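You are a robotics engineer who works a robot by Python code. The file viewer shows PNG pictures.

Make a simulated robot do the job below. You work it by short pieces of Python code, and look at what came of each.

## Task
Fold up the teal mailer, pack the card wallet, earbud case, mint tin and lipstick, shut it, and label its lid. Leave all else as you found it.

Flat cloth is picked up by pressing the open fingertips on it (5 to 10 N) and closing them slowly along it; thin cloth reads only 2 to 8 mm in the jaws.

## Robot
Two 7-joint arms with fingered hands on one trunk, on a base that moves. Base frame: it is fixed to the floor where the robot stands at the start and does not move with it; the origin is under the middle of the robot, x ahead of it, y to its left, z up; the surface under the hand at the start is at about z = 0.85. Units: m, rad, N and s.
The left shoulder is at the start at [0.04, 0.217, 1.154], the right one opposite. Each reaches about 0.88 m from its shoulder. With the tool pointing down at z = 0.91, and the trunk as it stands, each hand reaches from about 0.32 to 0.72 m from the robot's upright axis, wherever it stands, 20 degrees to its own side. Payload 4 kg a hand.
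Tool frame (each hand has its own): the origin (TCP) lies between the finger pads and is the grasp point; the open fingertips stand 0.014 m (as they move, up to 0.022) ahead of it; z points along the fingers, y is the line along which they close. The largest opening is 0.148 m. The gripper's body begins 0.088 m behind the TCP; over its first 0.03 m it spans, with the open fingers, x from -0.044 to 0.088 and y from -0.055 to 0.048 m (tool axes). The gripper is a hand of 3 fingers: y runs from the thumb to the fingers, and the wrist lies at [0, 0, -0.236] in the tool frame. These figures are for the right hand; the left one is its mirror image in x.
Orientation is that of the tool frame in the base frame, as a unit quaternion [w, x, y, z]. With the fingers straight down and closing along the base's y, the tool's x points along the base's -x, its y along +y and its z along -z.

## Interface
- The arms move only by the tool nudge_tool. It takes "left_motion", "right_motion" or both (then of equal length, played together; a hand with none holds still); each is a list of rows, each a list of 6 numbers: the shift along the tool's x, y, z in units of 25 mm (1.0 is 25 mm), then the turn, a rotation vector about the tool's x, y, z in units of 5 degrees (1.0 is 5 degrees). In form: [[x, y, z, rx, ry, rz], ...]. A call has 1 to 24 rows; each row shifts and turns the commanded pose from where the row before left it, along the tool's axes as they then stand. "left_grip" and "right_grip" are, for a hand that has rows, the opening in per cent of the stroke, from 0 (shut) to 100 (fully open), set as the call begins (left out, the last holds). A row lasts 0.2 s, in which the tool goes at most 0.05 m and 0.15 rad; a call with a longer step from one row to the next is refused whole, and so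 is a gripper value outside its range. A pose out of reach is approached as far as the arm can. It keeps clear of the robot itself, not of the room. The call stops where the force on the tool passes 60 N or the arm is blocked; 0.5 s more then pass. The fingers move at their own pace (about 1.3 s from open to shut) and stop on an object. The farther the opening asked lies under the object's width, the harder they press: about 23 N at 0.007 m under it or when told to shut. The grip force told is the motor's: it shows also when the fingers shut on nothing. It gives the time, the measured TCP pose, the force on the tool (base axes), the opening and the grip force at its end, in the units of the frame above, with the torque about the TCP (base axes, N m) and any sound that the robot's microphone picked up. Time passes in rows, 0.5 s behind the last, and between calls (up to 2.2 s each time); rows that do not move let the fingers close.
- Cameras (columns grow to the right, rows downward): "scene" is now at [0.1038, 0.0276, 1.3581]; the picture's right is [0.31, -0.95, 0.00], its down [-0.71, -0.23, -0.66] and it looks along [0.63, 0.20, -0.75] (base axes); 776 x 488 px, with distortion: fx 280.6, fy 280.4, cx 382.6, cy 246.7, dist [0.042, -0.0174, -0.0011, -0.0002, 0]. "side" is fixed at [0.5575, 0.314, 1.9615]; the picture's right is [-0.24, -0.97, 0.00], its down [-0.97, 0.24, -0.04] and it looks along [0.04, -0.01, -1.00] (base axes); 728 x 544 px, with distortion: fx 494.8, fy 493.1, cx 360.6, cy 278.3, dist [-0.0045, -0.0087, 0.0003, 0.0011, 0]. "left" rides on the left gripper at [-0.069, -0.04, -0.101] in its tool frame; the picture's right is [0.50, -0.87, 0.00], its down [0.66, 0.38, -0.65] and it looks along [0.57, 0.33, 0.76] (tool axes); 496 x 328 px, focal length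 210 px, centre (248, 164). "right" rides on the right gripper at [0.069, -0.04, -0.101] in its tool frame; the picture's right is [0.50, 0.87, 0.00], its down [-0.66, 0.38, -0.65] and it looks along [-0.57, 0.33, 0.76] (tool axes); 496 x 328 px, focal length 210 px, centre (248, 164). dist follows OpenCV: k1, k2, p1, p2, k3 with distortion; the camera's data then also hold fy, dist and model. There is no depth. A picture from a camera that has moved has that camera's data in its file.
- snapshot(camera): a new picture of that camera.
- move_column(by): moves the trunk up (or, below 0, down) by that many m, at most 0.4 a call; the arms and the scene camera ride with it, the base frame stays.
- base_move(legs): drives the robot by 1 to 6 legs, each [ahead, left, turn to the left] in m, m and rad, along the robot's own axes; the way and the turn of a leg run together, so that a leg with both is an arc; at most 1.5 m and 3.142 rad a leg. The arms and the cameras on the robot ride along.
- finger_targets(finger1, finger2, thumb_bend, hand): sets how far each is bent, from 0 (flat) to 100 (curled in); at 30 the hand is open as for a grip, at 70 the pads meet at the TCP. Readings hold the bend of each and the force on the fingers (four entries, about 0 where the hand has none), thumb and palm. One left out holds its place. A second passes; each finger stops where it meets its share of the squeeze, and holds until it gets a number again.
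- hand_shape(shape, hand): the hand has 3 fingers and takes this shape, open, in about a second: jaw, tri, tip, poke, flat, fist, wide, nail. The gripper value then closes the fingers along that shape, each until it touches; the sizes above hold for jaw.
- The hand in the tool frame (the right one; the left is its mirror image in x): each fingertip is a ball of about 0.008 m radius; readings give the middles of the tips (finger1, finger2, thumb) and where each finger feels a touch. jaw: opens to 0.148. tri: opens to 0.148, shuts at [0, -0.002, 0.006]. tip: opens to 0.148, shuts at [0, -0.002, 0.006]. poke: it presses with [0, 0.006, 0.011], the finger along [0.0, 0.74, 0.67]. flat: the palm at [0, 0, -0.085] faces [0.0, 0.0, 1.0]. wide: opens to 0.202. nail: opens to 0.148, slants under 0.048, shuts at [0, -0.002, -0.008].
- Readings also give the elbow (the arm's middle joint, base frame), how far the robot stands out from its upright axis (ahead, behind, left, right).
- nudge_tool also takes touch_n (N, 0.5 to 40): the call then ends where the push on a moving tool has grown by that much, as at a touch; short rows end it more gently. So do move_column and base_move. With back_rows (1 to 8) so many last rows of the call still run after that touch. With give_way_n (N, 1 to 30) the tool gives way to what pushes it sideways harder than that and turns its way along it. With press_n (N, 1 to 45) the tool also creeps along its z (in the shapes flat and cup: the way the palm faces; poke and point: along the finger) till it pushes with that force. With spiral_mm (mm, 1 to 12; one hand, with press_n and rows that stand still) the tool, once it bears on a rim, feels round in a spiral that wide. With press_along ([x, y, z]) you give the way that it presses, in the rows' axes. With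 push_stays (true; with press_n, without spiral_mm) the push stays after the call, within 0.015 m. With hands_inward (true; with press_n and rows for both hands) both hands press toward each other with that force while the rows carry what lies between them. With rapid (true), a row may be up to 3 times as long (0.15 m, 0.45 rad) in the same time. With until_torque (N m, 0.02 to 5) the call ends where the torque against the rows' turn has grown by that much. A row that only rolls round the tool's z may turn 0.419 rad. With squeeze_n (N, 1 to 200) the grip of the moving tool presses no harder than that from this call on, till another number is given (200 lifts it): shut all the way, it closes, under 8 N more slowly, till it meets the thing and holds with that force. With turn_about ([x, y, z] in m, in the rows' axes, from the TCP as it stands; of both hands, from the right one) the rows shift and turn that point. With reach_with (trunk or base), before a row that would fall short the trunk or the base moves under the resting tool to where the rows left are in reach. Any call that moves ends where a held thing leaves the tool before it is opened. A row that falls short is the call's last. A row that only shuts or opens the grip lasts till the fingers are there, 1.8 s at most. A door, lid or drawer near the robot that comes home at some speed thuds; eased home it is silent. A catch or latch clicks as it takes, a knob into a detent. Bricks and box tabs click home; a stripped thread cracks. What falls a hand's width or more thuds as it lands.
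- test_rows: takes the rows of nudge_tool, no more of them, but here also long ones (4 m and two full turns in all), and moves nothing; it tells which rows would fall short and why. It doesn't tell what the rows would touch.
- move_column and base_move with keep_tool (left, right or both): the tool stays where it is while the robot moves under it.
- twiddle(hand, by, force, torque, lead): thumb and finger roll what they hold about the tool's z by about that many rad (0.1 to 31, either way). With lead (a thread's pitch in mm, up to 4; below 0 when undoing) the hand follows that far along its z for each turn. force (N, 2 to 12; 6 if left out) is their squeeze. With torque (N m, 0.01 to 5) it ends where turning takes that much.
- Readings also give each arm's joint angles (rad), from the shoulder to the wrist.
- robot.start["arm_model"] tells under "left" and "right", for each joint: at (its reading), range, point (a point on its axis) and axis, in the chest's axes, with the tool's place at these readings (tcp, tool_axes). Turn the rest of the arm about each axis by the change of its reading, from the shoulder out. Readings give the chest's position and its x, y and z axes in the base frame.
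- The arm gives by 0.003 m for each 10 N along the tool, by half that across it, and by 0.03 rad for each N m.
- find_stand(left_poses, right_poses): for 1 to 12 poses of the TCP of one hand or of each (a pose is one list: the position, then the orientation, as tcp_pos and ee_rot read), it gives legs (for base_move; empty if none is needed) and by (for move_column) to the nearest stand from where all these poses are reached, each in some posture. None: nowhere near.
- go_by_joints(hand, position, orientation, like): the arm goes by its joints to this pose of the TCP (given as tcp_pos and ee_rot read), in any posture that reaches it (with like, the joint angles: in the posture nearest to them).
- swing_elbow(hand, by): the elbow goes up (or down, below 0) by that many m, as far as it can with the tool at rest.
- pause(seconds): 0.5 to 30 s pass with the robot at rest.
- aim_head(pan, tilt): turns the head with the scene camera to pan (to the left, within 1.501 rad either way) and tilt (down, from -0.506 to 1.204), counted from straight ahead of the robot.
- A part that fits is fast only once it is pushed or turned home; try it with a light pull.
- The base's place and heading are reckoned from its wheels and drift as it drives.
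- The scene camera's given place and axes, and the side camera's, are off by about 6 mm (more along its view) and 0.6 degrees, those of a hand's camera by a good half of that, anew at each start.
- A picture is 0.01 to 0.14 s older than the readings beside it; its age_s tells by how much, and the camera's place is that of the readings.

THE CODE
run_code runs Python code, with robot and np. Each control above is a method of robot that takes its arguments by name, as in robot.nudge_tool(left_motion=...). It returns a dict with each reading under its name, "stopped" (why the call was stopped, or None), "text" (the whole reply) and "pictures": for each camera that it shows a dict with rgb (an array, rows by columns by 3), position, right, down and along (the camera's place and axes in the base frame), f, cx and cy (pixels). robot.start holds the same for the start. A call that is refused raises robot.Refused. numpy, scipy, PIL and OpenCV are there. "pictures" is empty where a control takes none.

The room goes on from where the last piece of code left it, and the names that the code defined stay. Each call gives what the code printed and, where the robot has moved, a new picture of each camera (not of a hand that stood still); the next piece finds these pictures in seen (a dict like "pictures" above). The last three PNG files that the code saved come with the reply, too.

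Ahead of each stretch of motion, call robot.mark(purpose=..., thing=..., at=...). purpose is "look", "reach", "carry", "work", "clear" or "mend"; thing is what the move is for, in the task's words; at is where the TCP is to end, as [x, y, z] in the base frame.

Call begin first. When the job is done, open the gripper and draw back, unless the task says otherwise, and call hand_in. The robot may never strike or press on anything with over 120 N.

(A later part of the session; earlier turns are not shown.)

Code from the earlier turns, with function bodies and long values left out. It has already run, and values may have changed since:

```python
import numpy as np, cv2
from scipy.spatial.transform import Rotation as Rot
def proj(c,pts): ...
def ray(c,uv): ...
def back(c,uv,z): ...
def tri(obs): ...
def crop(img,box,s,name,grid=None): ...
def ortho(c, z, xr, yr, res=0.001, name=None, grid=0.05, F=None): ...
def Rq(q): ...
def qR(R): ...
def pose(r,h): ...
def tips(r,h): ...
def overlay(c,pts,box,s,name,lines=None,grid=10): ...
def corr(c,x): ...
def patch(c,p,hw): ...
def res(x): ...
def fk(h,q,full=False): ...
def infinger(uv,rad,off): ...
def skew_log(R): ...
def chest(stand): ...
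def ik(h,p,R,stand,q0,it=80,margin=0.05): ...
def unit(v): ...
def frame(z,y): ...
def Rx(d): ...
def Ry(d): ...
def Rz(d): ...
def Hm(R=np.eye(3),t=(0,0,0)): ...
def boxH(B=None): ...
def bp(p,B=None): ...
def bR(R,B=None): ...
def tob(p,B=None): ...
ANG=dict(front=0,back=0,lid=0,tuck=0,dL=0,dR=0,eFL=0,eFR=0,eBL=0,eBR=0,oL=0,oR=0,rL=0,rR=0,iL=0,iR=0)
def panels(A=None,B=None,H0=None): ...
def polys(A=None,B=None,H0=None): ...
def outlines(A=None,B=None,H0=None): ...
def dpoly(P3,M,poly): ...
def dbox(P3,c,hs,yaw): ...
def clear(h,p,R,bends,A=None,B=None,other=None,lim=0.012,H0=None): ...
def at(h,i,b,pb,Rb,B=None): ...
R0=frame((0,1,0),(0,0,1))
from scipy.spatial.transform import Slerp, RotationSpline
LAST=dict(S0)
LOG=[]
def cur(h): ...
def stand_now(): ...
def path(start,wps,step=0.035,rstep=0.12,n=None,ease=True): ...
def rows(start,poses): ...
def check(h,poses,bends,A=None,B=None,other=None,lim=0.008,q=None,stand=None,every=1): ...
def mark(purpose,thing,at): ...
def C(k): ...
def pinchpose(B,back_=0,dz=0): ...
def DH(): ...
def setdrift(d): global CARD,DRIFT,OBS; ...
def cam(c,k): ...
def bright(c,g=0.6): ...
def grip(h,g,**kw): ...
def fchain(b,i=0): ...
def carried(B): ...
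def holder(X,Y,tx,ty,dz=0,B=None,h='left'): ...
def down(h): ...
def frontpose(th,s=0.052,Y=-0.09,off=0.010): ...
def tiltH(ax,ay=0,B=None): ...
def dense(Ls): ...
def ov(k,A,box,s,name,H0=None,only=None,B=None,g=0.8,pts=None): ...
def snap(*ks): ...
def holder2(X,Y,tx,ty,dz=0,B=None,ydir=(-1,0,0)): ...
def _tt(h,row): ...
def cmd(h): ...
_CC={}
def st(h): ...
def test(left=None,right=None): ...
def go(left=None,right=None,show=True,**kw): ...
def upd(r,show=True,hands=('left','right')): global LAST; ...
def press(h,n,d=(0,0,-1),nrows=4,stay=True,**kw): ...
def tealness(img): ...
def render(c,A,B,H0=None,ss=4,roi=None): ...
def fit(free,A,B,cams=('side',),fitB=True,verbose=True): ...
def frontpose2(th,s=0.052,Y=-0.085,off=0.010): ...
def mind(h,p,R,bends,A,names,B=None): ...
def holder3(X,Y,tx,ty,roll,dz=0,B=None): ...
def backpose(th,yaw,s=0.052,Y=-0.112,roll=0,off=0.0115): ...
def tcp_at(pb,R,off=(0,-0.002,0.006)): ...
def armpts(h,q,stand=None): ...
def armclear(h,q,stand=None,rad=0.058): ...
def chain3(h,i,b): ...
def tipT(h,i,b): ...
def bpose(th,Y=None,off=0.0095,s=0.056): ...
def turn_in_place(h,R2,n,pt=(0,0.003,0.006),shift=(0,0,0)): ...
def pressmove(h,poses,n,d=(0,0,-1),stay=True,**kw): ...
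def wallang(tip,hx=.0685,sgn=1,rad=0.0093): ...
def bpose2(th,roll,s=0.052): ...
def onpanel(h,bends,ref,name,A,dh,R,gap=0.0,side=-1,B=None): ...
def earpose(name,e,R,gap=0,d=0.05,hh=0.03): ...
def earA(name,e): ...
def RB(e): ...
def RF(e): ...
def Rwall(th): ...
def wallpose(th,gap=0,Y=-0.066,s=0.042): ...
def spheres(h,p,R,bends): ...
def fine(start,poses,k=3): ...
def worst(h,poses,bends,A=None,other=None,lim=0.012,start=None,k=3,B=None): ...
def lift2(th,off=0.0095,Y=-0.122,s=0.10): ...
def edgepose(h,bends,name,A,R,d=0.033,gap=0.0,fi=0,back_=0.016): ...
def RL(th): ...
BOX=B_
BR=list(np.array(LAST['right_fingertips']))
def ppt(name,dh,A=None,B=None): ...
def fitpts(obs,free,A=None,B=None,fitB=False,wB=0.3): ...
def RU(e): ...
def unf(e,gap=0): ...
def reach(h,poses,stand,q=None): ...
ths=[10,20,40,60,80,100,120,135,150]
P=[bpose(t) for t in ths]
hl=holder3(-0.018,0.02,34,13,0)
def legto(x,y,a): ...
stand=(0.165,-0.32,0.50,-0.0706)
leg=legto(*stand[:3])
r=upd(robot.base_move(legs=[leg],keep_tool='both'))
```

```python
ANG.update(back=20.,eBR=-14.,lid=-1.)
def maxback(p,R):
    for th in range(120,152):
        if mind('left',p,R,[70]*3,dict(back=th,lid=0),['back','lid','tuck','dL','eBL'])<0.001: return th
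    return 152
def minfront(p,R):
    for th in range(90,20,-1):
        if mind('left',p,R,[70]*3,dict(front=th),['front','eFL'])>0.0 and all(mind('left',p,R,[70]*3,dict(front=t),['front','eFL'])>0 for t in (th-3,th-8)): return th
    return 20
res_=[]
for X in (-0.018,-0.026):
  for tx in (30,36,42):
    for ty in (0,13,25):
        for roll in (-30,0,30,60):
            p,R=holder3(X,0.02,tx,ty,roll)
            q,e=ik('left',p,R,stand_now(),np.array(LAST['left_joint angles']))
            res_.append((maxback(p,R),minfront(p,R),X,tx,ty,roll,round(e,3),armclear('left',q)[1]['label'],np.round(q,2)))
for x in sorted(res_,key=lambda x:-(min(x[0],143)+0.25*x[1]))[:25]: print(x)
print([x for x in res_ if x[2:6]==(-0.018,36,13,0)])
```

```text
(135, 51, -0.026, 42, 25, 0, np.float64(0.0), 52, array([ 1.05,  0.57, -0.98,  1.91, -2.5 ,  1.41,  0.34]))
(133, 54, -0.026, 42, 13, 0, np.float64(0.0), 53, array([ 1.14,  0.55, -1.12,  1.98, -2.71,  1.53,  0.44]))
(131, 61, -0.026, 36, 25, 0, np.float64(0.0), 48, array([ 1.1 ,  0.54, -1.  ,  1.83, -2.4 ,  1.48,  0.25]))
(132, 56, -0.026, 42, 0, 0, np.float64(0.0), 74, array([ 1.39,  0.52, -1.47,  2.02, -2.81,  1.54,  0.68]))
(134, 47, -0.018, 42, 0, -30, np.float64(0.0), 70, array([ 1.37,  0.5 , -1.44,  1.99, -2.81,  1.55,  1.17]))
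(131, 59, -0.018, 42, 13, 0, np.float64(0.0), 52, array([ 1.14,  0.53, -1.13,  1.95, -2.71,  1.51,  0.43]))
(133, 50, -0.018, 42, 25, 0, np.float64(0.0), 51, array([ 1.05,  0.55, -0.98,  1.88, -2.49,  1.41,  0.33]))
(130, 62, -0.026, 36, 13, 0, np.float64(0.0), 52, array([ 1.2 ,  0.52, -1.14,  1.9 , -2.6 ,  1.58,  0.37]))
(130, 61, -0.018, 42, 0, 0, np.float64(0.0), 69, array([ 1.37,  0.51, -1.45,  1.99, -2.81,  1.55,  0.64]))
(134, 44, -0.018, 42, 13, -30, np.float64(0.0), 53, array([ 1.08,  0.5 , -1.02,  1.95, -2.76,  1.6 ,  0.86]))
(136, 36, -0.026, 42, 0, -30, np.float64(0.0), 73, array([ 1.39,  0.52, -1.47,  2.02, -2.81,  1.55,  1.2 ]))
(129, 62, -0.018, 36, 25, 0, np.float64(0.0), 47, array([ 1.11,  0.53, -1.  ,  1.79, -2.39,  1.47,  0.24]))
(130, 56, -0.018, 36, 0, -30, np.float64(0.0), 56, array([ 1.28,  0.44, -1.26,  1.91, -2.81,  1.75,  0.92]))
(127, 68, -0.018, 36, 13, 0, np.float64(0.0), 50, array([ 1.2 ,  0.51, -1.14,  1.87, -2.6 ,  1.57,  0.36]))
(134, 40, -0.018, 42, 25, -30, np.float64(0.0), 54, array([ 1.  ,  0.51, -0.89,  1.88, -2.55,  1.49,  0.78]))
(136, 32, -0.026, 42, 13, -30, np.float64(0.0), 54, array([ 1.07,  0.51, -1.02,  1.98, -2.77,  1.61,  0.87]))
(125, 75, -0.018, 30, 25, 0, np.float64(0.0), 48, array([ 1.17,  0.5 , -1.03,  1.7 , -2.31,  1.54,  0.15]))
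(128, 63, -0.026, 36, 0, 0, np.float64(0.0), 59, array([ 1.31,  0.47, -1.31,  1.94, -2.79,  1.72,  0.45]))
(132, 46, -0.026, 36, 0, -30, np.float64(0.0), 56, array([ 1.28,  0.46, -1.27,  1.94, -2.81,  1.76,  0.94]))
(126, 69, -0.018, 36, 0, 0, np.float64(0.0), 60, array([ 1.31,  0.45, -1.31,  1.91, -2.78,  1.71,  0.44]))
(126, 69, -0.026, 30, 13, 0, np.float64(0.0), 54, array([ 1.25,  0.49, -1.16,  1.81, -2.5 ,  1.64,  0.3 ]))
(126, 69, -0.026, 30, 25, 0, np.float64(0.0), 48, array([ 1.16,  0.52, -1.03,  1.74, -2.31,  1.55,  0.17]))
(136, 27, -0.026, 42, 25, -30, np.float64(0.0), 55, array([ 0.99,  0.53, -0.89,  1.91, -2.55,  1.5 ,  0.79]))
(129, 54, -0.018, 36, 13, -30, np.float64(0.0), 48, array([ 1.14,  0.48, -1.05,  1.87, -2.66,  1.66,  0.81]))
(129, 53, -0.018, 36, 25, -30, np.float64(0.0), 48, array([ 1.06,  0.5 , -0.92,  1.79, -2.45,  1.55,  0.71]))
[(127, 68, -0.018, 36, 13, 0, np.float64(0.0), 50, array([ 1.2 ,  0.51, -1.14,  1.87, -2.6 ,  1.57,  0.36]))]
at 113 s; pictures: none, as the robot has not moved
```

```python
BT=[BR[0],BR[1],52]
refm=(BR[0]+BR[1])/2
def Rb2(th):
    roll=np.interp(th,[15,70,90,130],[-35,-8,-5,8])
    return bR(Ry(-th)@Rz(-np.interp(th,[20,100],[4,0]))@Rx(13)@R0@Rz(roll))
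def bp2(th,gap=0,Y=None,s=0.046):
    Y=np.interp(th,[30,80],[-0.09,-0.078]) if Y is None else Y
    return onpanel('right',BT,refm,'back',dict(back=th),(s,Y),Rb2(th),gap)
M,_=panels()['back']; print(M)
hl=holder3(-0.024,0.02,40,22,0); print(maxback(*hl),minfront(*hl))
oth=('left',*hl,[70]*3)
q=np.array(LAST['right_joint angles'])
for th in (12,20,40,60,80,100,120,135,145,152):
    p,R=bp2(th); q,e=ik('right',p,R,stand_now(),q)
    print(th,np.round(tob(p),3),round(e,3),np.round(q,2),clear('right',p,R,BT,dict(back=th,eBR=0,lid=0),other=oth,lim=0.012))
print([np.round(tob(bpose(th)[0]),3) for th in (100,135,150)])
```

```text
[[ 0.9369 -0.0774 -0.341   0.7415]
 [ 0.0727  0.997  -0.0265 -0.0332]
 [ 0.342   0.      0.9397  0.8518]
 [ 0.      0.      0.      1.    ]]
133 57
12 [[ 0.123 -0.103 -0.016]] 0.0 [ 0.71  0.42 -0.5   0.86 -0.97  1.31  0.1 ] {'t0-table': -3, 't2-table': -1, 't1-back': 0, 'f1-back': 0, 't1-table': 0, 'f1-eBR': 1, 't1-lid': 2, 'f1-lid': 3, 't1-dR': 3, 'f1-dR': 3, 'f0-table': 4, 'f2-table': 5, 't1-eBR': 6, 'f1-table': 6}
20 [[ 0.125 -0.103 -0.008]] 0.0 [ 0.74  0.41 -0.51  0.82 -1.    1.37 -0.01] {'t2-table': -6, 't0-table': -3, 't1-back': 0, 'f1-back': 0, 'f2-table': 0, 'f1-eBR': 1, 't1-lid': 2, 'f1-lid': 2, 't1-dR': 3, 'f1-dR': 3, 'f0-table': 3, 't1-eBR': 6, 't1-table': 6, 'f1-table': 10, 't0-back': 12}
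40 [[ 0.122 -0.1    0.012]] 0.0 [ 0.82  0.42 -0.56  0.76 -1.06  1.48 -0.17] {'t2-table': -10, 'f2-table': -4, 't1-back': 0, 'f1-back': 0, 'f1-eBR': 1, 't1-lid': 1, 'f1-lid': 1, 'f1-dR': 2, 't0-table': 2, 't1-dR': 4, 'f0-table': 4, 't0-back': 7, 'f0-back': 8, 't1-eBR': 9, 'f0-eBR': 11}
60 [[ 0.112 -0.095  0.029]] 0.0 [ 0.86  0.45 -0.6   0.82 -1.12  1.5  -0.25] {'t1-back': 0, 'f1-back': 0, 't1-lid': 1, 'f1-lid': 1, 't0-back': 2, 'f1-eBR': 2, 'f0-back': 3, 'f1-dR': 3, 'f0-eBR': 7, 't1-dR': 7, 'f2-table': 9, 't2-table': 11}
80 [[ 0.099 -0.09   0.042]] 0.0 [ 0.87  0.49 -0.62  0.95 -1.18  1.44 -0.34] {'t0-back': 0, 't1-back': 1, 'f0-back': 1, 'f1-back': 2, 't1-lid': 2, 'f1-lid': 2, 'f1-eBR': 4, 'f1-dR': 4, 'f0-eBR': 5}
100 [[ 0.085 -0.09   0.05 ]] 0.0 [ 0.86  0.54 -0.62  1.13 -1.25  1.35 -0.41] {'t0-back': 0, 'f0-back': 1, 't1-back': 3, 'f1-back': 4, 'f0-eBR': 4, 't1-lid': 4, 'f1-lid': 4, 'f1-eBR': 6, 'f1-dR': 6}
120 [[ 0.069 -0.09   0.052]] 0.0 [ 0.83  0.59 -0.62  1.3  -1.32  1.24 -0.46] {'t0-back': 0, 'f0-back': 1, 'f0-eBR': 4, 't1-back': 7, 'f1-back': 7, 't1-lid': 7, 'f1-lid': 8, 'f1-dR': 9, 'f1-eBR': 10}
135 [[ 0.056 -0.09   0.05 ]] 0.0 [ 0.79  0.62 -0.62  1.43 -1.39  1.16 -0.51] {'t0-back': 0, 'f0-back': 1, 'f0-eBR': 3, 't1-back': 8, 'f1-back': 9, 't1-lid': 9, 'f1-lid': 9, 'f1-dR': 11, 'f1-eBR': 12}
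145 [[ 0.048 -0.09   0.047]] 0.0 [ 0.77  0.64 -0.62  1.51 -1.43  1.09 -0.59] {'t0-back': 0, 'f0-back': 1, 'f0-eBR': 3, 't1-back': 8, 'f1-back': 9, 't1-lid': 9, 'f1-lid': 9, 'f1-dR': 11, 'f1-eBR': 12}
152 [[ 0.043 -0.09   0.045]] 0.0 [ 0.75  0.65 -0.62  1.56 -1.47  1.05 -0.64] {'t0-back': 0, 'f0-back': 1, 'f0-eBR': 3, 't1-back': 8, 'f1-back': 9, 't1-lid': 9, 'f1-lid': 9, 'f1-dR': 11, 'f1-eBR': 12}
[array([[ 0.08 , -0.087,  0.074]]), array([[ 0.04 , -0.087,  0.067]]), array([[ 0.024, -0.087,  0.058]])]
at 113 s; pictures: none, as the robot has not moved
```

```python
def Rb2(th):
    roll=np.interp(th,[15,70,130],[-38,-22,-14])
    return bR(Ry(-th)@Rz(-np.interp(th,[20,100],[3,0]))@Rx(15)@R0@Rz(roll))
def bp2(th,gap=0,Y=None,s=0.055):
    Y=np.interp(th,[50,90],[-0.099,-0.08]) if Y is None else Y
    return onpanel('right',BT,BR[1],'back',dict(back=th),(s,Y),Rb2(th),gap)
q=np.array(LAST['right_joint angles'])
for th in (12,20,40,50,60,70,80,100,120,135,145,152):
    p,R=bp2(th); q,e=ik('right',p,R,stand_now(),q)
    c=clear('right',p,R,BT,dict(back=th,eBR=0,lid=0),other=oth,lim=0.012)
    print(th,np.round(tob(p),3),round(e,3),np.round(q,2),{k:v for k,v in c.items() if not k.startswith(('t1-','f1-')) or 'table' in k})
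# way round the ear tip
p0,R0c=st('right')
pA=p0+bR(np.eye(3))@np.array([0.002,-0.026,-0.010])
pre=bp2(16,0.004,Y=-0.185); inn=bp2(16,0.004)
Rm=Slerp([0,1],Rot.from_matrix([R0c,pre[1]]))(0.25).as_matrix()
P1=path(st('right'),[(pA,Rm),(pre[0]+bR(np.eye(3))@np.array([0,-0.004,0.0]),pre[1]),inn],step=0.03,rstep=0.13)
print(len(P1))
for i,(p,R) in enumerate(P1): print(i,np.round(tob(p),3),clear('right',p,R,BT,dict(eBR=5),lim=0.006))
print(test(right=P1))
```

```text
12 [[ 0.121 -0.109 -0.017]] 0.0 [ 0.72  0.41 -0.51  0.8  -0.96  1.4  -0.02] {'t2-table': 2, 't0-table': 4, 't1-table': 6, 'f2-table': 9, 'f0-table': 10}
20 [[ 0.122 -0.109 -0.01 ]] 0.0 [ 0.76  0.41 -0.53  0.74 -1.    1.47 -0.15] {'t2-table': -1, 't0-table': 4, 'f2-table': 6, 't1-table': 10, 'f0-table': 10}
40 [[ 0.121 -0.109  0.009]] 0.0 [ 0.85  0.41 -0.58  0.67 -1.08  1.6  -0.39] {'t2-table': -2, 'f2-table': 5, 't0-table': 5, 't0-back': 11, 'f0-table': 11}
50 [[ 0.118 -0.11   0.018]] 0.0 [ 0.88  0.42 -0.6   0.68 -1.11  1.63 -0.48] {'t2-table': 5, 'f2-table': 8, 't0-back': 9, 't0-table': 9, 'f0-back': 11, 'f0-eBR': 11, 't0-eBR': 11}
60 [[ 0.113 -0.105  0.026]] 0.0 [ 0.89  0.44 -0.61  0.72 -1.15  1.62 -0.55] {'t0-back': 8, 'f0-back': 10, 't0-table': 10, 'f0-eBR': 11}
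70 [[ 0.108 -0.101  0.033]] 0.0 [ 0.9   0.45 -0.62  0.79 -1.18  1.59 -0.6 ] {'t0-back': 7, 'f0-back': 8, 'f0-eBR': 10}
80 [[ 0.101 -0.096  0.039]] 0.0 [ 0.9   0.47 -0.62  0.87 -1.21  1.55 -0.66] {'t0-back': 6, 'f0-back': 8, 'f0-eBR': 11}
100 [[ 0.086 -0.091  0.047]] 0.0 [ 0.88  0.52 -0.63  1.06 -1.28  1.43 -0.75] {'t0-back': 5, 'f0-back': 6, 'f0-eBR': 10}
120 [[ 0.069 -0.092  0.05 ]] 0.0 [ 0.84  0.58 -0.62  1.26 -1.35  1.31 -0.84] {'t0-back': 3, 'f0-back': 5, 'f0-eBR': 9}
135 [[ 0.056 -0.092  0.048]] 0.0 [ 0.81  0.61 -0.62  1.4  -1.42  1.22 -0.91] {'t0-back': 3, 'f0-back': 4, 'f0-eBR': 8}
145 [[ 0.048 -0.092  0.045]] 0.0 [ 0.78  0.64 -0.62  1.49 -1.47  1.15 -0.98] {'t0-back': 3, 'f0-back': 4, 'f0-eBR': 8}
152 [[ 0.043 -0.092  0.042]] 0.0 [ 0.76  0.65 -0.62  1.55 -1.51  1.1  -1.03] {'t0-back': 3, 'f0-back': 4, 'f0-eBR': 8}

Python died in this piece (out of memory, or a crash in a library). The names are as they were before it; the robot is as its last call left it.
at 113 s; pictures: scene, side
```

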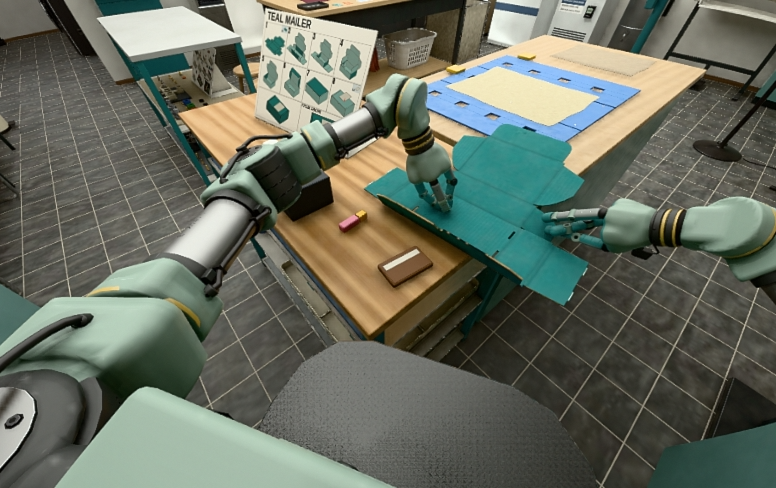

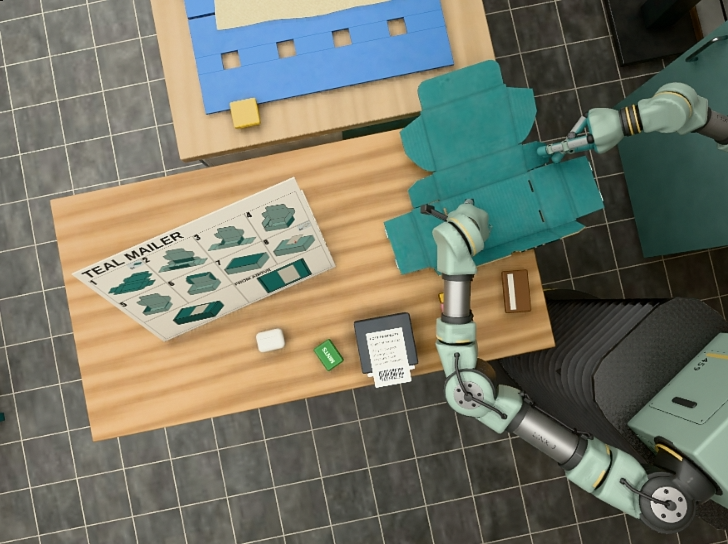

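```python
BT=[BR[0],BR[1],60]
def Rb2(th):
    roll=np.interp(th,[15,70,130],[-38,-22,-14])
    return bR(Ry(-th)@Rz(-np.interp(th,[20,100],[3,0]))@Rx(15)@R0@Rz(roll))
def bp2(th,gap=0,Y=None,s=0.055):
    Y=np.interp(th,[50,90],[-0.100,-0.08]) if Y is None else Y
    return onpanel('right',BT,BR[1],'back',dict(back=th),(s,Y),Rb2(th),gap)
def Rmix(Ra,Rb,u):
    v=skew_log(Ra.T@Rb)*u
    return Ra@cv2.Rodrigues(np.array(v,float))[0]
import cv2
def dB(v): return bR(np.eye(3))@np.array(v,float)
for th in (16,25,40,50):
    p,R=bp2(th); c=clear('right',p,R,BT,dict(back=th,eBR=0,lid=0),lim=0.008)
    print(th,{k:v for k,v in c.items() if not k.startswith(('t1-','f1-')) or 'table' in k})
```

```text
16 {'t0-table': 4, 't2-table': 5}
25 {'t2-table': 4, 't0-table': 5}
40 {'t2-table': 4, 't0-table': 6}
50 {}
at 113 s; pictures: none, as the robot has not moved
```

```python
p0,R0c=st('right')
pA=p0+dB([0.002,-0.026,-0.010])
pre=bp2(16,0.004,Y=-0.185); inn=bp2(16,0.004)
Rm=Rmix(R0c,pre[1],0.25)
P1=path(st('right'),[(pA,Rm),(pre[0]+dB([0,-0.004,0.0]),pre[1]),inn],step=0.03,rstep=0.13)
print(len(P1))
for i,(p,R) in enumerate(P1): print(i,np.round(tob(p),3),clear('right',p,R,BT,dict(eBR=5),lim=0.006))
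print(test(right=P1))
```

```text
Python died in this piece (out of memory, or a crash in a library). The names are as they were before it; the robot is as its last call left it.
at 113 s; pictures: scene, side
```

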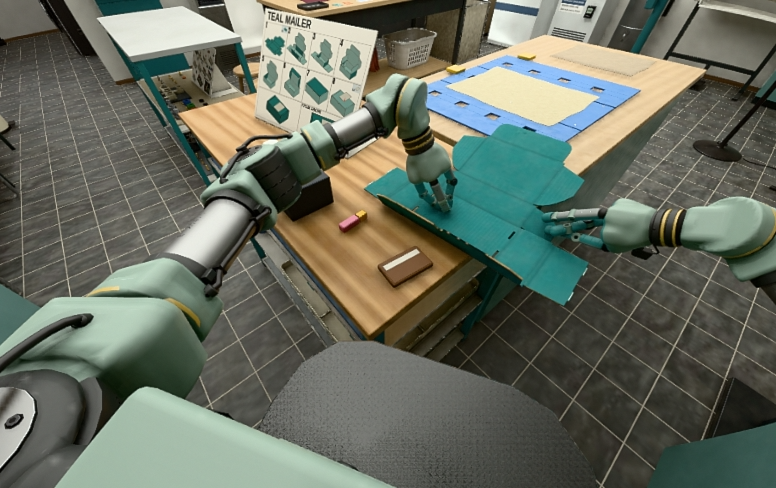

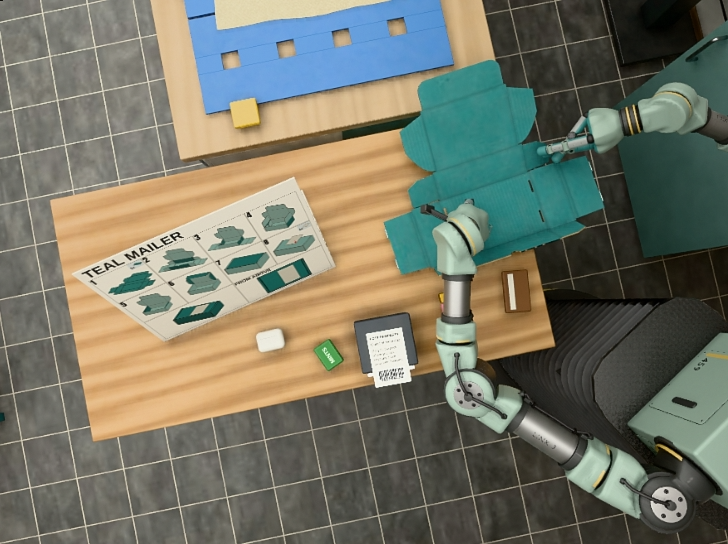

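```python
print(len(LOG),_CC.keys().__len__(),flush=True)
import resource; print(resource.getrusage(resource.RUSAGE_SELF).ru_maxrss/1e3,'MB',resource.getrlimit(resource.RLIMIT_AS),flush=True)
r_=robot.test_rows(right_motion=[[0.]*6]); print(r_['text'],flush=True)
```

```text
49 37
92.78 MB (-1, -1)
every row is in reach
right fingertips at the last pose, as now bent (base frame): [[0.783, -0.182, 0.861], [0.786, -0.168, 0.88], [0.758, -0.197, 0.882]]
at 113 s; pictures: scene, side
```

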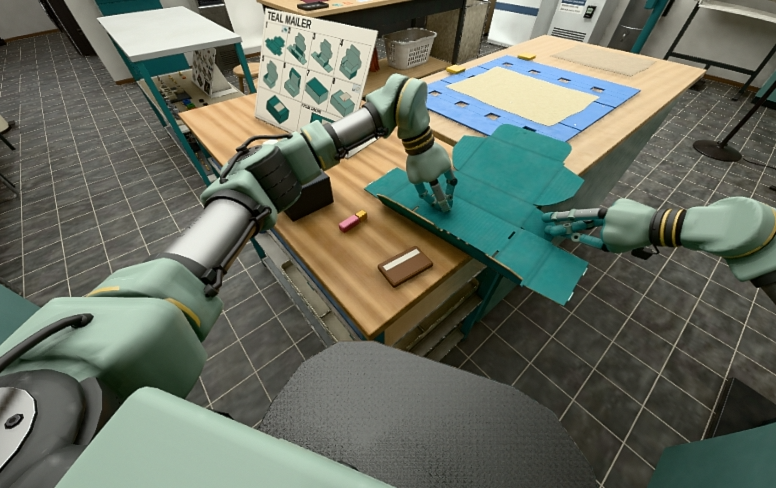

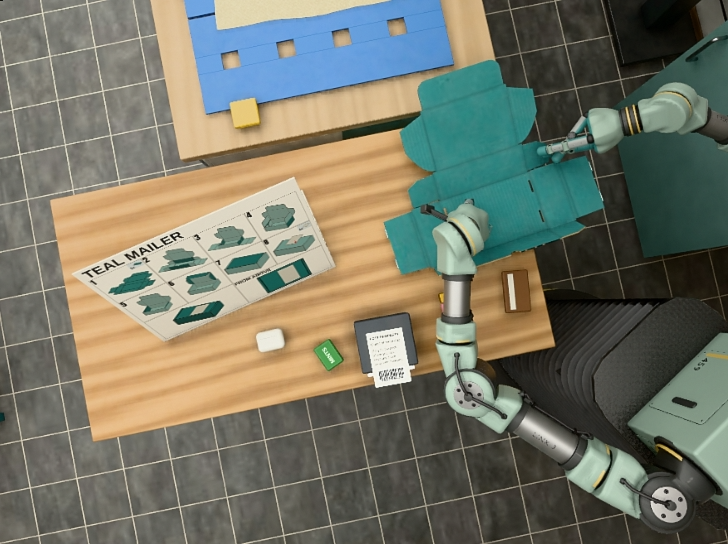

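```python
p0,R0c=st('right'); print('st',p0,flush=True)
pA=p0+dB([0.002,-0.026,-0.010]); print('pA',flush=True)
pre=bp2(16,0.004,Y=-0.185); inn=bp2(16,0.004); print('pre',pre[0],inn[0],flush=True)
Rm=Rmix(R0c,pre[1],0.25); print('Rm',flush=True)
```

```text
st [ 0.7928 -0.1896  0.8758]
pA
pre [-175984.13    -13659.75    615579.1933] [ 0.804  -0.1389  0.8335]
Rm
at 113 s; pictures: scene, side
```

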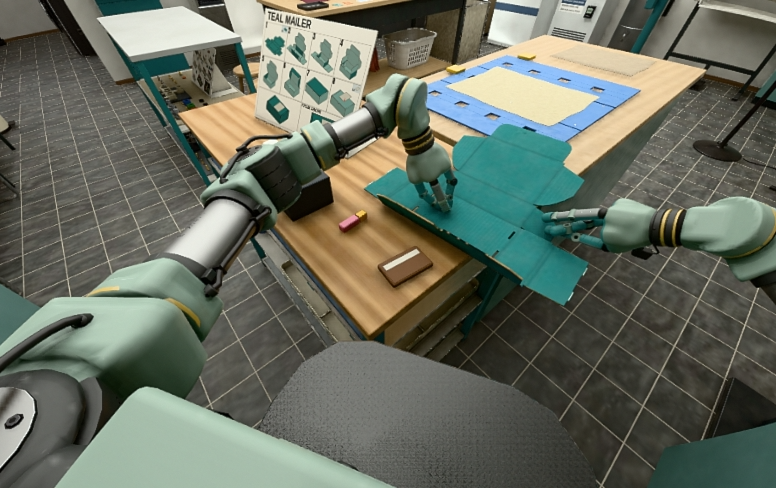

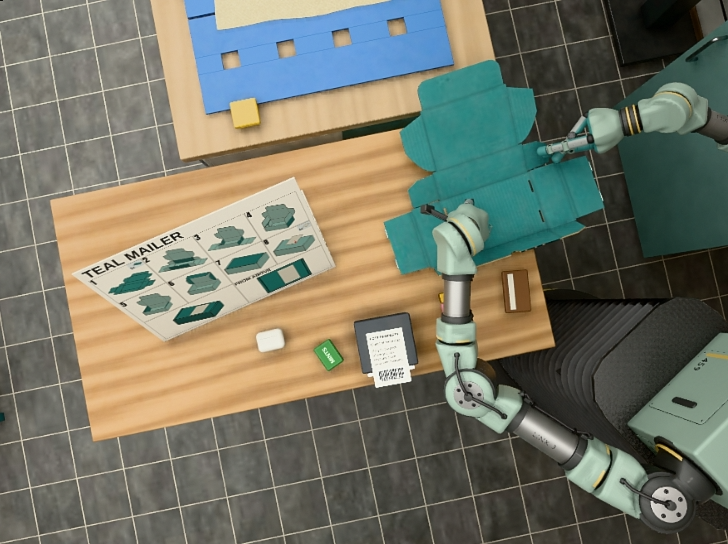

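```python
_path0=path
def path(start,wps,**kw):
    assert all(np.linalg.norm(w[0])<3 for w in wps),'bad waypoint'
    return _path0(start,wps,**kw)
pre=(inn[0]+dB([0,-0.088,0.0]),inn[1])
P1=path(st('right'),[(pA,Rm),pre,inn],step=0.03,rstep=0.13)
print(len(P1))
for i,(p,R) in enumerate(P1): print(i,np.round(tob(p),3),clear('right',p,R,BT,dict(eBR=5),lim=0.006))
print(test(right=P1))
```

```text
13
0 [[ 0.108 -0.167  0.023]] {'f0-eBR': -3, 't1-eBR': 1, 't0-eBR': 2, 'f1-eBR': 5}
1 [[ 0.108 -0.178  0.019]] {'t1-eBR': -2, 'f1-eBR': 2, 'f0-eBR': 4, 't0-eBR': 5}
2 [[ 0.11  -0.186  0.014]] {'t1-eBR': -5, 'f1-eBR': -2}
3 [[ 0.112 -0.19   0.008]] {'t1-eBR': -8, 'f1-eBR': -1}
4 [[ 0.115 -0.193  0.002]] {'t1-eBR': -1, 'f1-eBR': 3}
5 [[ 0.117 -0.195 -0.005]] {}
6 [[ 0.12  -0.197 -0.011]] {}
7 [[ 0.122 -0.198 -0.015]] {}
8 [[ 0.123 -0.198 -0.017]] {}
9 [[ 0.123 -0.189 -0.018]] {}
10 [[ 0.123 -0.159 -0.018]] {}
11 [[ 0.123 -0.128 -0.018]] {}
12 [[ 0.123 -0.11  -0.018]] {'t0-table': 4, 't2-table': 5}
True
at 113 s; pictures: scene, side
```

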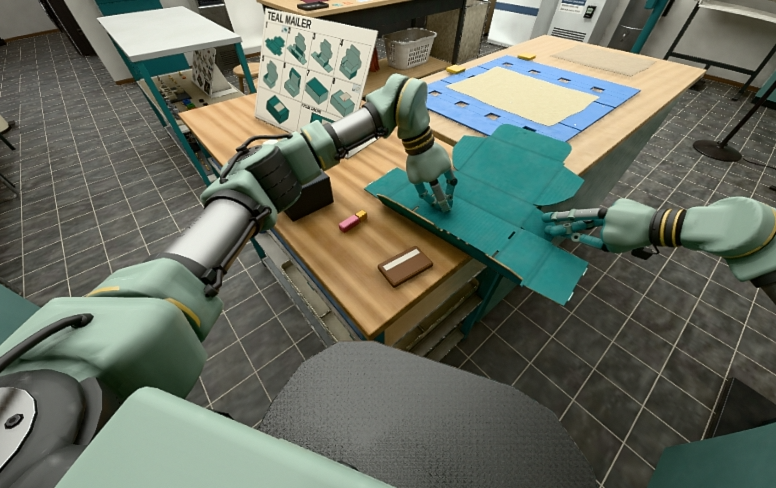

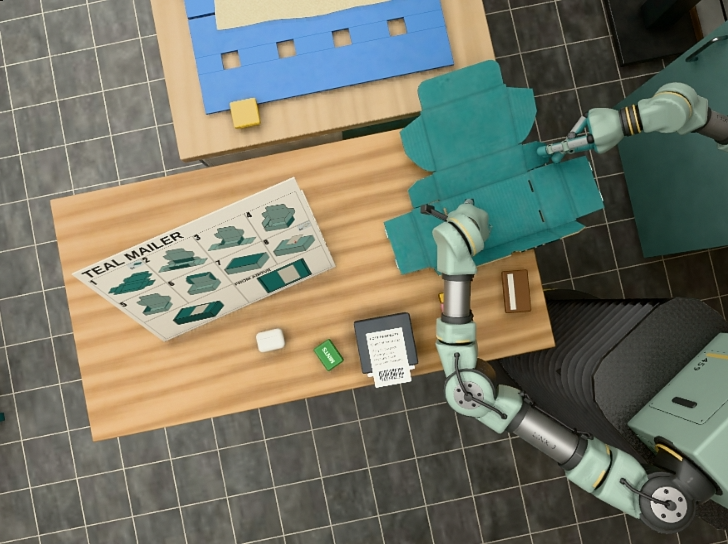

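```python
pA=p0+dB([0.002,-0.036,-0.008])
pre=(inn[0]-0.098*inn[1][:,2]+dB([0,0,0.008]),inn[1])
mark('mend','teal mailer: back wall',inn[0])
r=upd(robot.finger_targets(thumb_bend=60,hand='right'),hands=['right']); print(r['right_fingertips'])
P1=path(st('right'),[(pA,Rmix(R0c,pre[1],0.2)),pre,inn],step=0.03,rstep=0.13)
print(len(P1),worst('right',P1,BT,dict(eBR=5),lim=0.006),test(right=P1))
r=go(right=P1)
snap('scene','side','left','right')
print(r['right_fingertips'])
ov('left',dict(eBR=5),(300,60,496,260),4.5,'l.png')
ov('right',dict(eBR=5),(0,0,496,328),2,'r.png')
```

```text
t 114.8 stopped: None
  ( left [0.6767, 0.0162, 0.8654] F [4.1, 2.5, 20.5] )
  right p [0.7926, -0.1904, 0.875] F [-0.5, 0.3, 0.3] T [0.0, 0.0, 0.0] gap 0.0006 bend [61.0, 60.0, 92.0] ff [0.0, 0.0, 0.0, 0.1, 0.1, 0.0] q [ 0.99  0.86 -0.89  1.61 -1.78  1.07  0.74]
[[0.0102, 0.0097, 0.014], [-0.0156, 0.008, 0.0152], [-0.0002, -0.0001, 0.007]]
14 {'f0-eBR': (-5, 0), 't1-eBR': (-3, 1), 't0-eBR': (1, 0), 'f1-eBR': (2, 1), 't0-table': (4, 13), 't2-table': (5, 13)} True
t 118.9 stopped: None
  ( left [0.6766, 0.0162, 0.8654] F [4.3, 1.7, 20.6] )
  right p [0.8043, -0.137, 0.8306] F [-0.4, 0.3, 0.0] T [-0.03, 0.02, -0.03] gap 0.0222 bend [63.0, 60.0, 60.0] ff [0.1, 0.1, 0.0, 0.1, 0.3, 0.0] q [ 0.75  0.4  -0.54  0.75 -0.96  1.44 -0.12]
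   right miss mm [ 0.3  1.9 -2.9] deg [ 0.   0.1 -0. ] elbow [0.5833, -0.486, 0.8477]
[[0.0066, 0.0086, 0.0138], [-0.0156, 0.008, 0.0152], [0.0004, -0.026, 0.0066]]
at 119 s; pictures: scene, right, side, l.png, r.png
```

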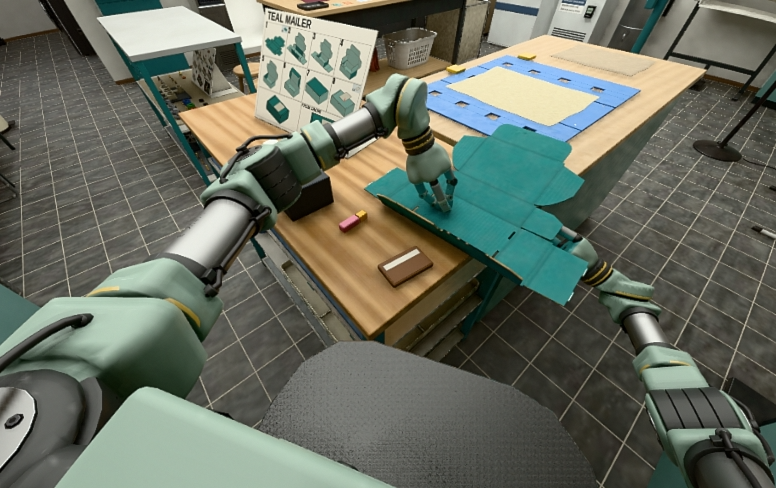

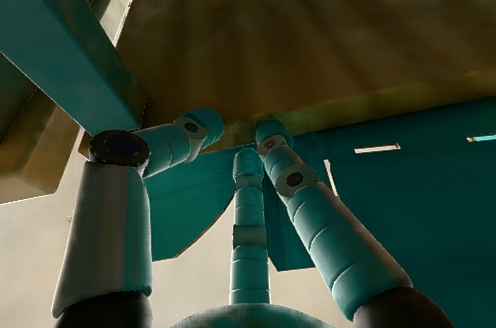

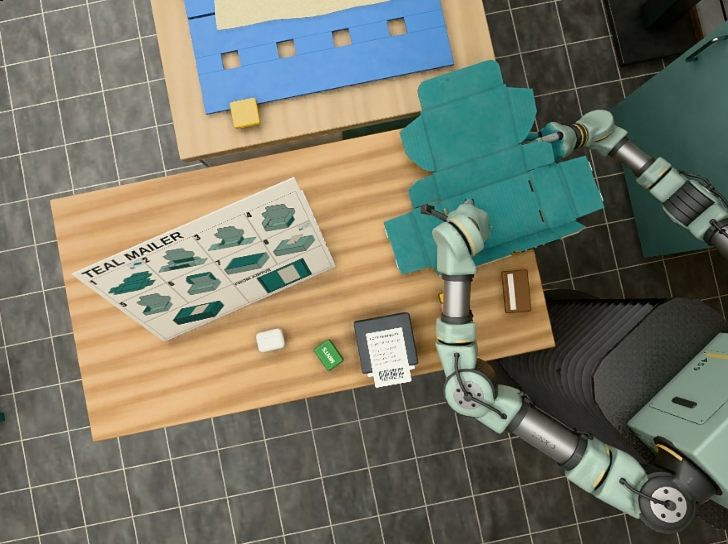

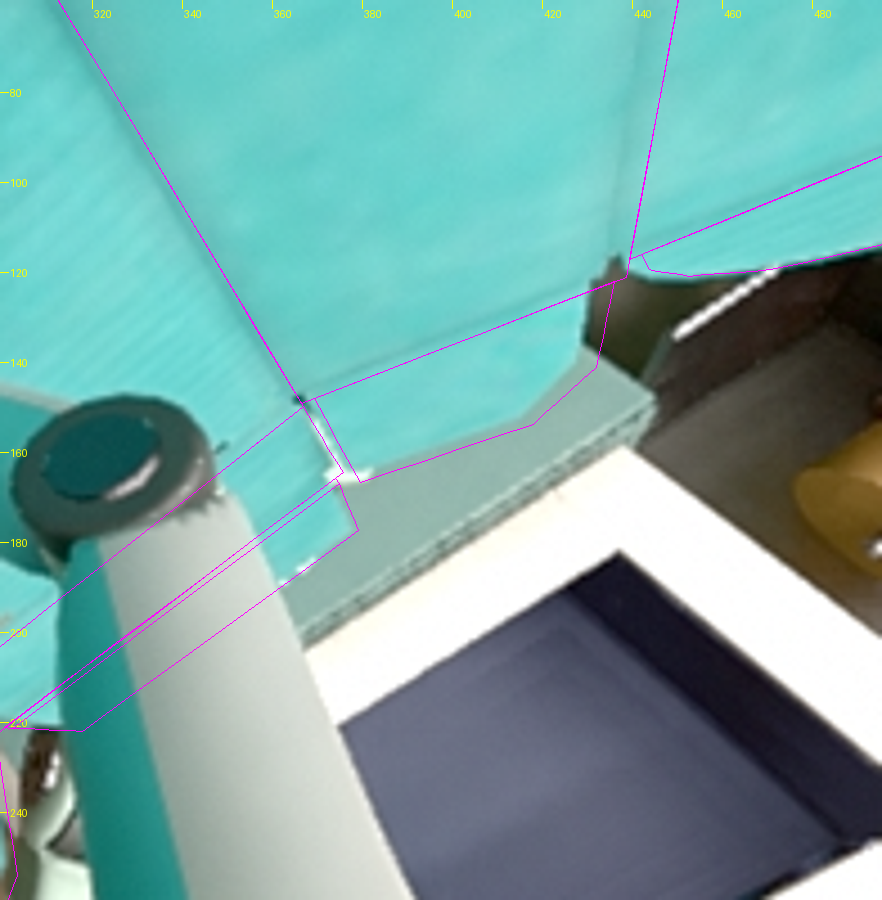

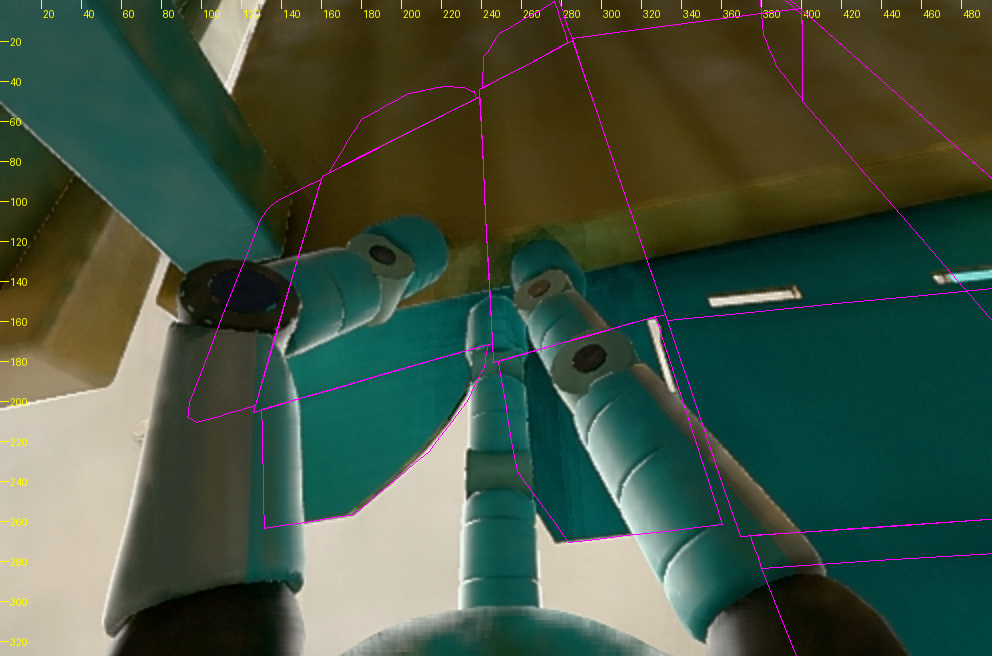

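```python
ANG.update(eBR=5.)
hl0=holder3(-0.024,0.02,27,22,0); hl=holder3(-0.024,0.02,41,22,0)
print(minfront(*hl0),minfront(*hl),maxback(*hl))
pt=np.array([0,-0.002,0.005])
pm,Rm_=cur('left'); c_now=pm+Rm_@pt; c_new=hl0[0]+hl0[1]@pt
sh=c_new-c_now; sh[2]=0; print(np.round(sh,4),np.round(tob(c_now),3))
PL=turn_in_place('left',hl0[1],5,pt=pt,shift=sh)
mark('work','teal mailer: hold the base down',hl[0])
r=pressmove('left',PL,9)
print(np.round(tob(cur('left')[0]),4),np.round(tob(hl0[0]),4))
PL=turn_in_place('left',hl[1],5,pt=pt)
r=press('left',24,nrows=2)
PL=turn_in_place('left',hl[1],5,pt=pt)
r=pressmove('left',PL,28)
print(np.round(tob(cur('left')[0]),4),np.round(tob(hl[0]),4),r['left_fingertips'])
snap('scene','side','left')
ov('side',dict(front=55),(370,40,640,300),4,'d.png')
ov('left',dict(front=55),(0,0,496,328),2.2,'l.png')
```

```text
74 56 134
[-0.0306 -0.0341  0.    ] [[0.01  0.052 0.01 ]]
t 120.4 stopped: None
  left p [0.6442, -0.0194, 0.8666] F [0.9, 3.7, 13.5] T [0.1, -0.02, 0.0] gap 0.0 bend [72.0, 71.0, 70.0] ff [0.1, 0.1, 0.1, 0.0, 0.1, 0.0] q [ 1.2   0.5  -1.06  1.72 -2.34  1.6   0.16]
  ( right [0.8042, -0.1368, 0.8311] F [0.9, 1.1, 0.1] )
   left miss mm [ 1.5  1.4 14.4] deg [ 0.2 -0.5  0.1] elbow [0.3003, 0.17, 0.9774]
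[[-0.0274  0.0213  0.0156]] [[-0.0266  0.0218  0.0187]]
t 121.5 stopped: None
  left p [0.6431, -0.0183, 0.8652] F [1.6, 4.4, 21.9] T [0.08, -0.02, -0.01] gap 0.0 bend [73.0, 71.0, 70.0] ff [0.0, 0.0, 0.0, 0.1, 0.0, 0.1] q [ 1.2   0.5  -1.06  1.73 -2.34  1.59  0.16]
  ( right [0.8053, -0.1376, 0.8317] F [0.4, 0.1, 0.0] )
t 123.1 stopped: None
  left p [0.6411, -0.0179, 0.8651] F [-1.8, 3.5, 27.6] T [0.43, 0.33, -0.08] gap 0.0 bend [73.0, 71.0, 70.0] ff [18.1, 0.0, 0.0, 0.0, 0.0, 1.1] q [ 1.06  0.56 -1.01  1.93 -2.57  1.44  0.35]
  ( right [0.8037, -0.1383, 0.8308] F [-0.8, -0.1, -0.2] )
   left miss mm [-0.3  3.2 14.5] deg [ 1.  -1.  -0.1] elbow [0.2657, 0.1748, 0.939]
[[-0.0304  0.023   0.0141]] [[-0.0277  0.0216  0.0186]] [[-0.0026, -0.0022, 0.0038], [0.0068, -0.0022, 0.0041], [0.0003, -0.0103, 0.0073]]
at 123 s; pictures: scene, left, side, d.png, l.png
```

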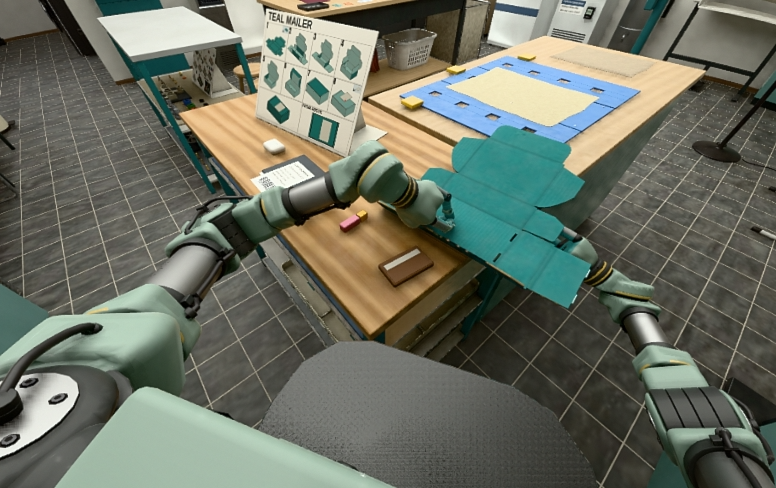

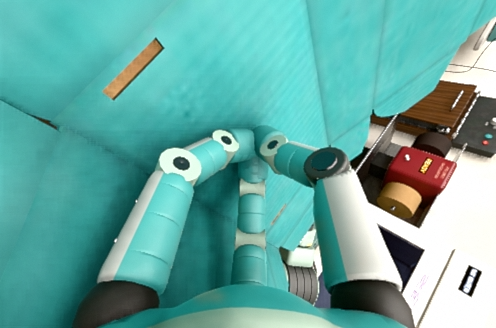

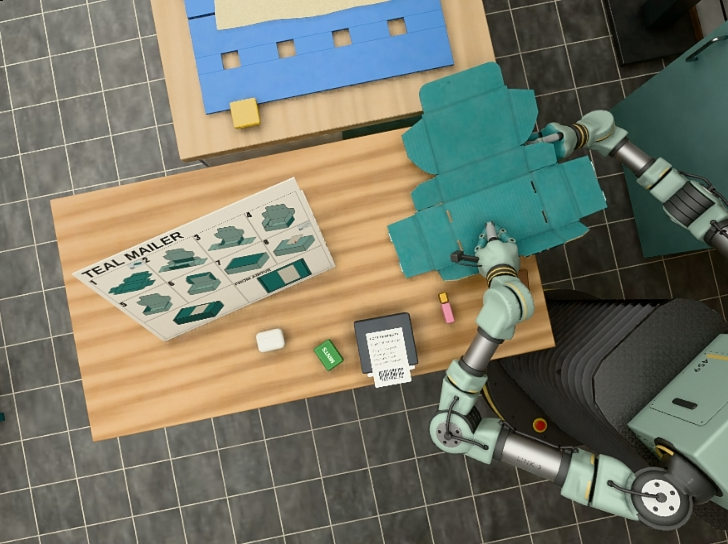

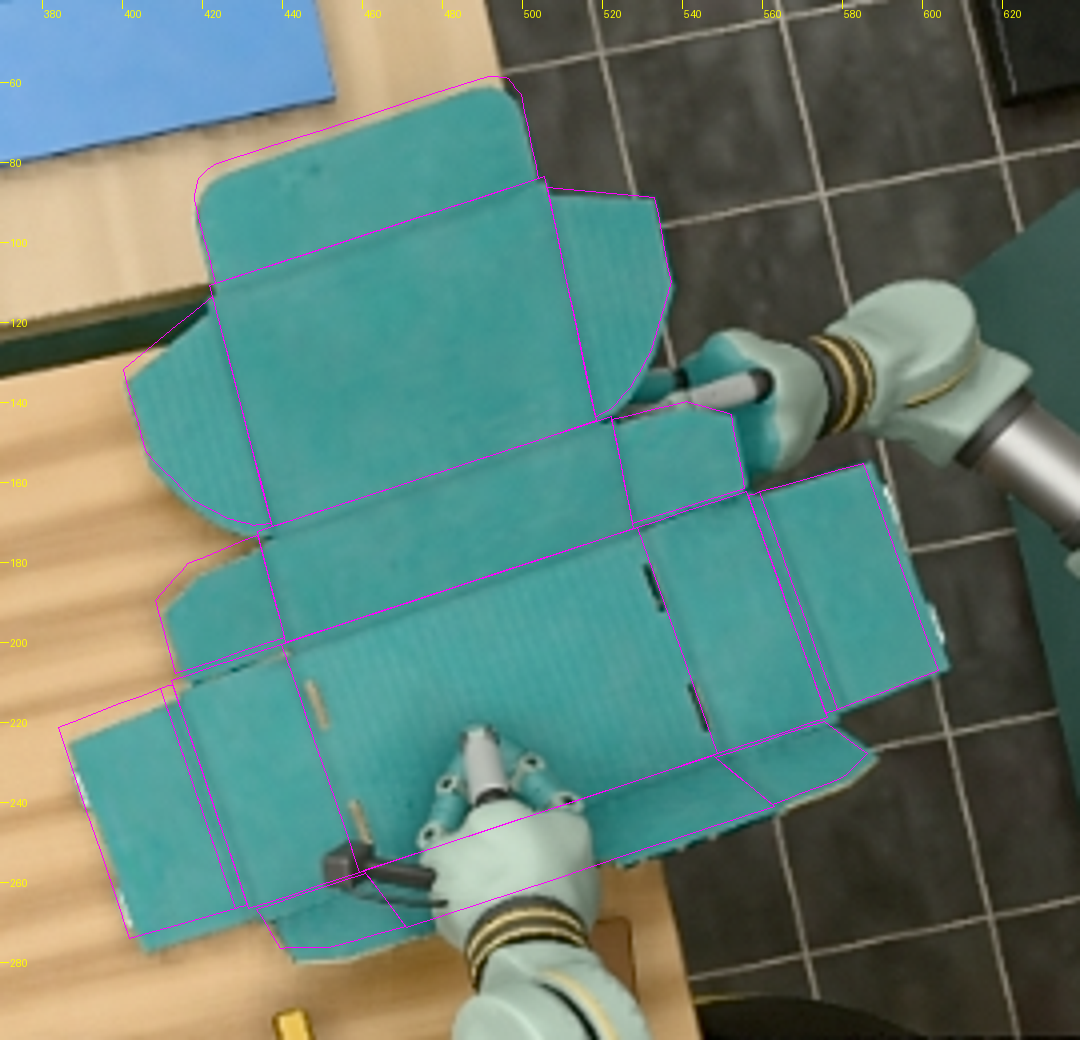

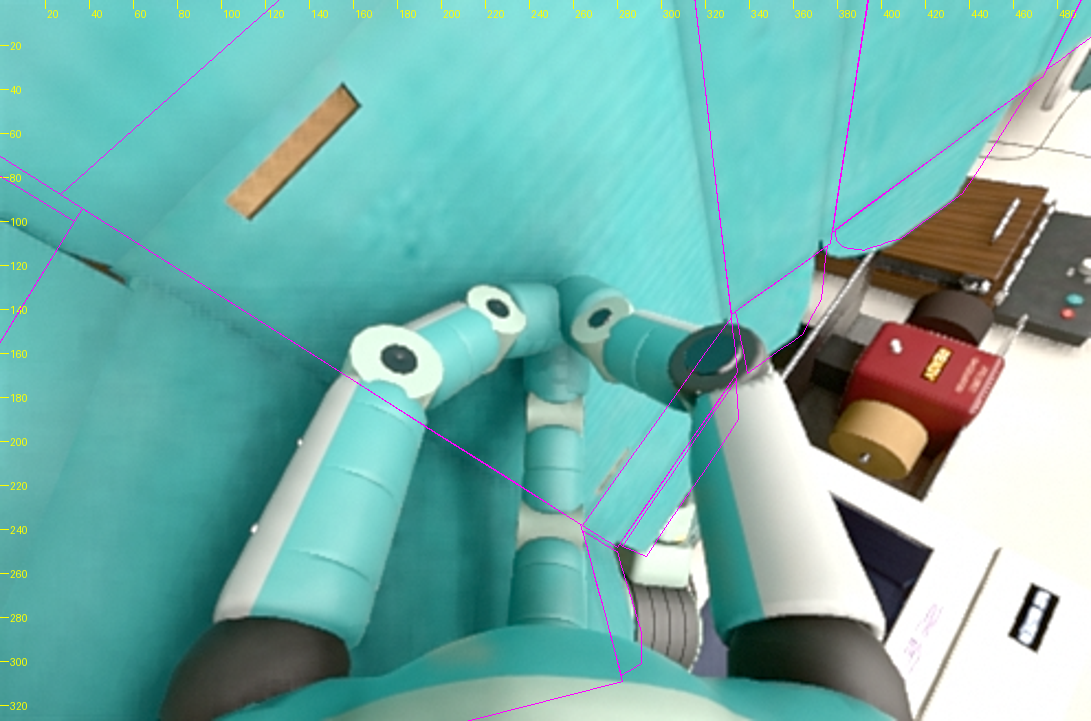

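```python
A_,B_=fit(['front','back'],{**ANG,'front':52},[BOX[0]-0.004,BOX[1]-0.007,BOX[2]+0.8],cams=('side',))
print(A_,B_)
ov('left',A_,(0,0,496,328),2.2,'l.png',B=B_)
ov('scene',A_,(340,80,660,320),3.5,'s.png',B=B_)
print(armclear('left',np.array(LAST['left_joint angles'])))
```

```text
box [ 0.6673 -0.0445  5.4845] {'front': 57.0, 'back': 19.0, 'lid': -1.0, 'tuck': 0.0, 'dL': 0.0, 'dR': 0.0, 'eFL': 0.0, 'eFR': 0.0, 'eBL': 0.0, 'eBR': 5.0, 'oL': 0.0, 'oR': 0.0, 'rL': 0.0, 'rR': 0.0, 'iL': 0.0, 'iR': 0.0}
{'front': np.float64(57.036536201329646), 'back': np.float64(18.96405132670312), 'lid': -1.0, 'tuck': 0, 'dL': 0, 'dR': 0, 'eFL': 0, 'eFR': 0, 'eBL': 0, 'eBR': 5.0, 'oL': 0, 'oR': 0, 'rL': 0, 'rR': 0, 'iL': 0, 'iR': 0} [0.6672850383465977, -0.04452634942134826, 5.484505714224689]
(array([0.265, 0.18 , 0.941]), {'table': 57, 'printer': 58, 'label': 53, 'card': 320})
at 123 s; pictures: l.png, s.png
```

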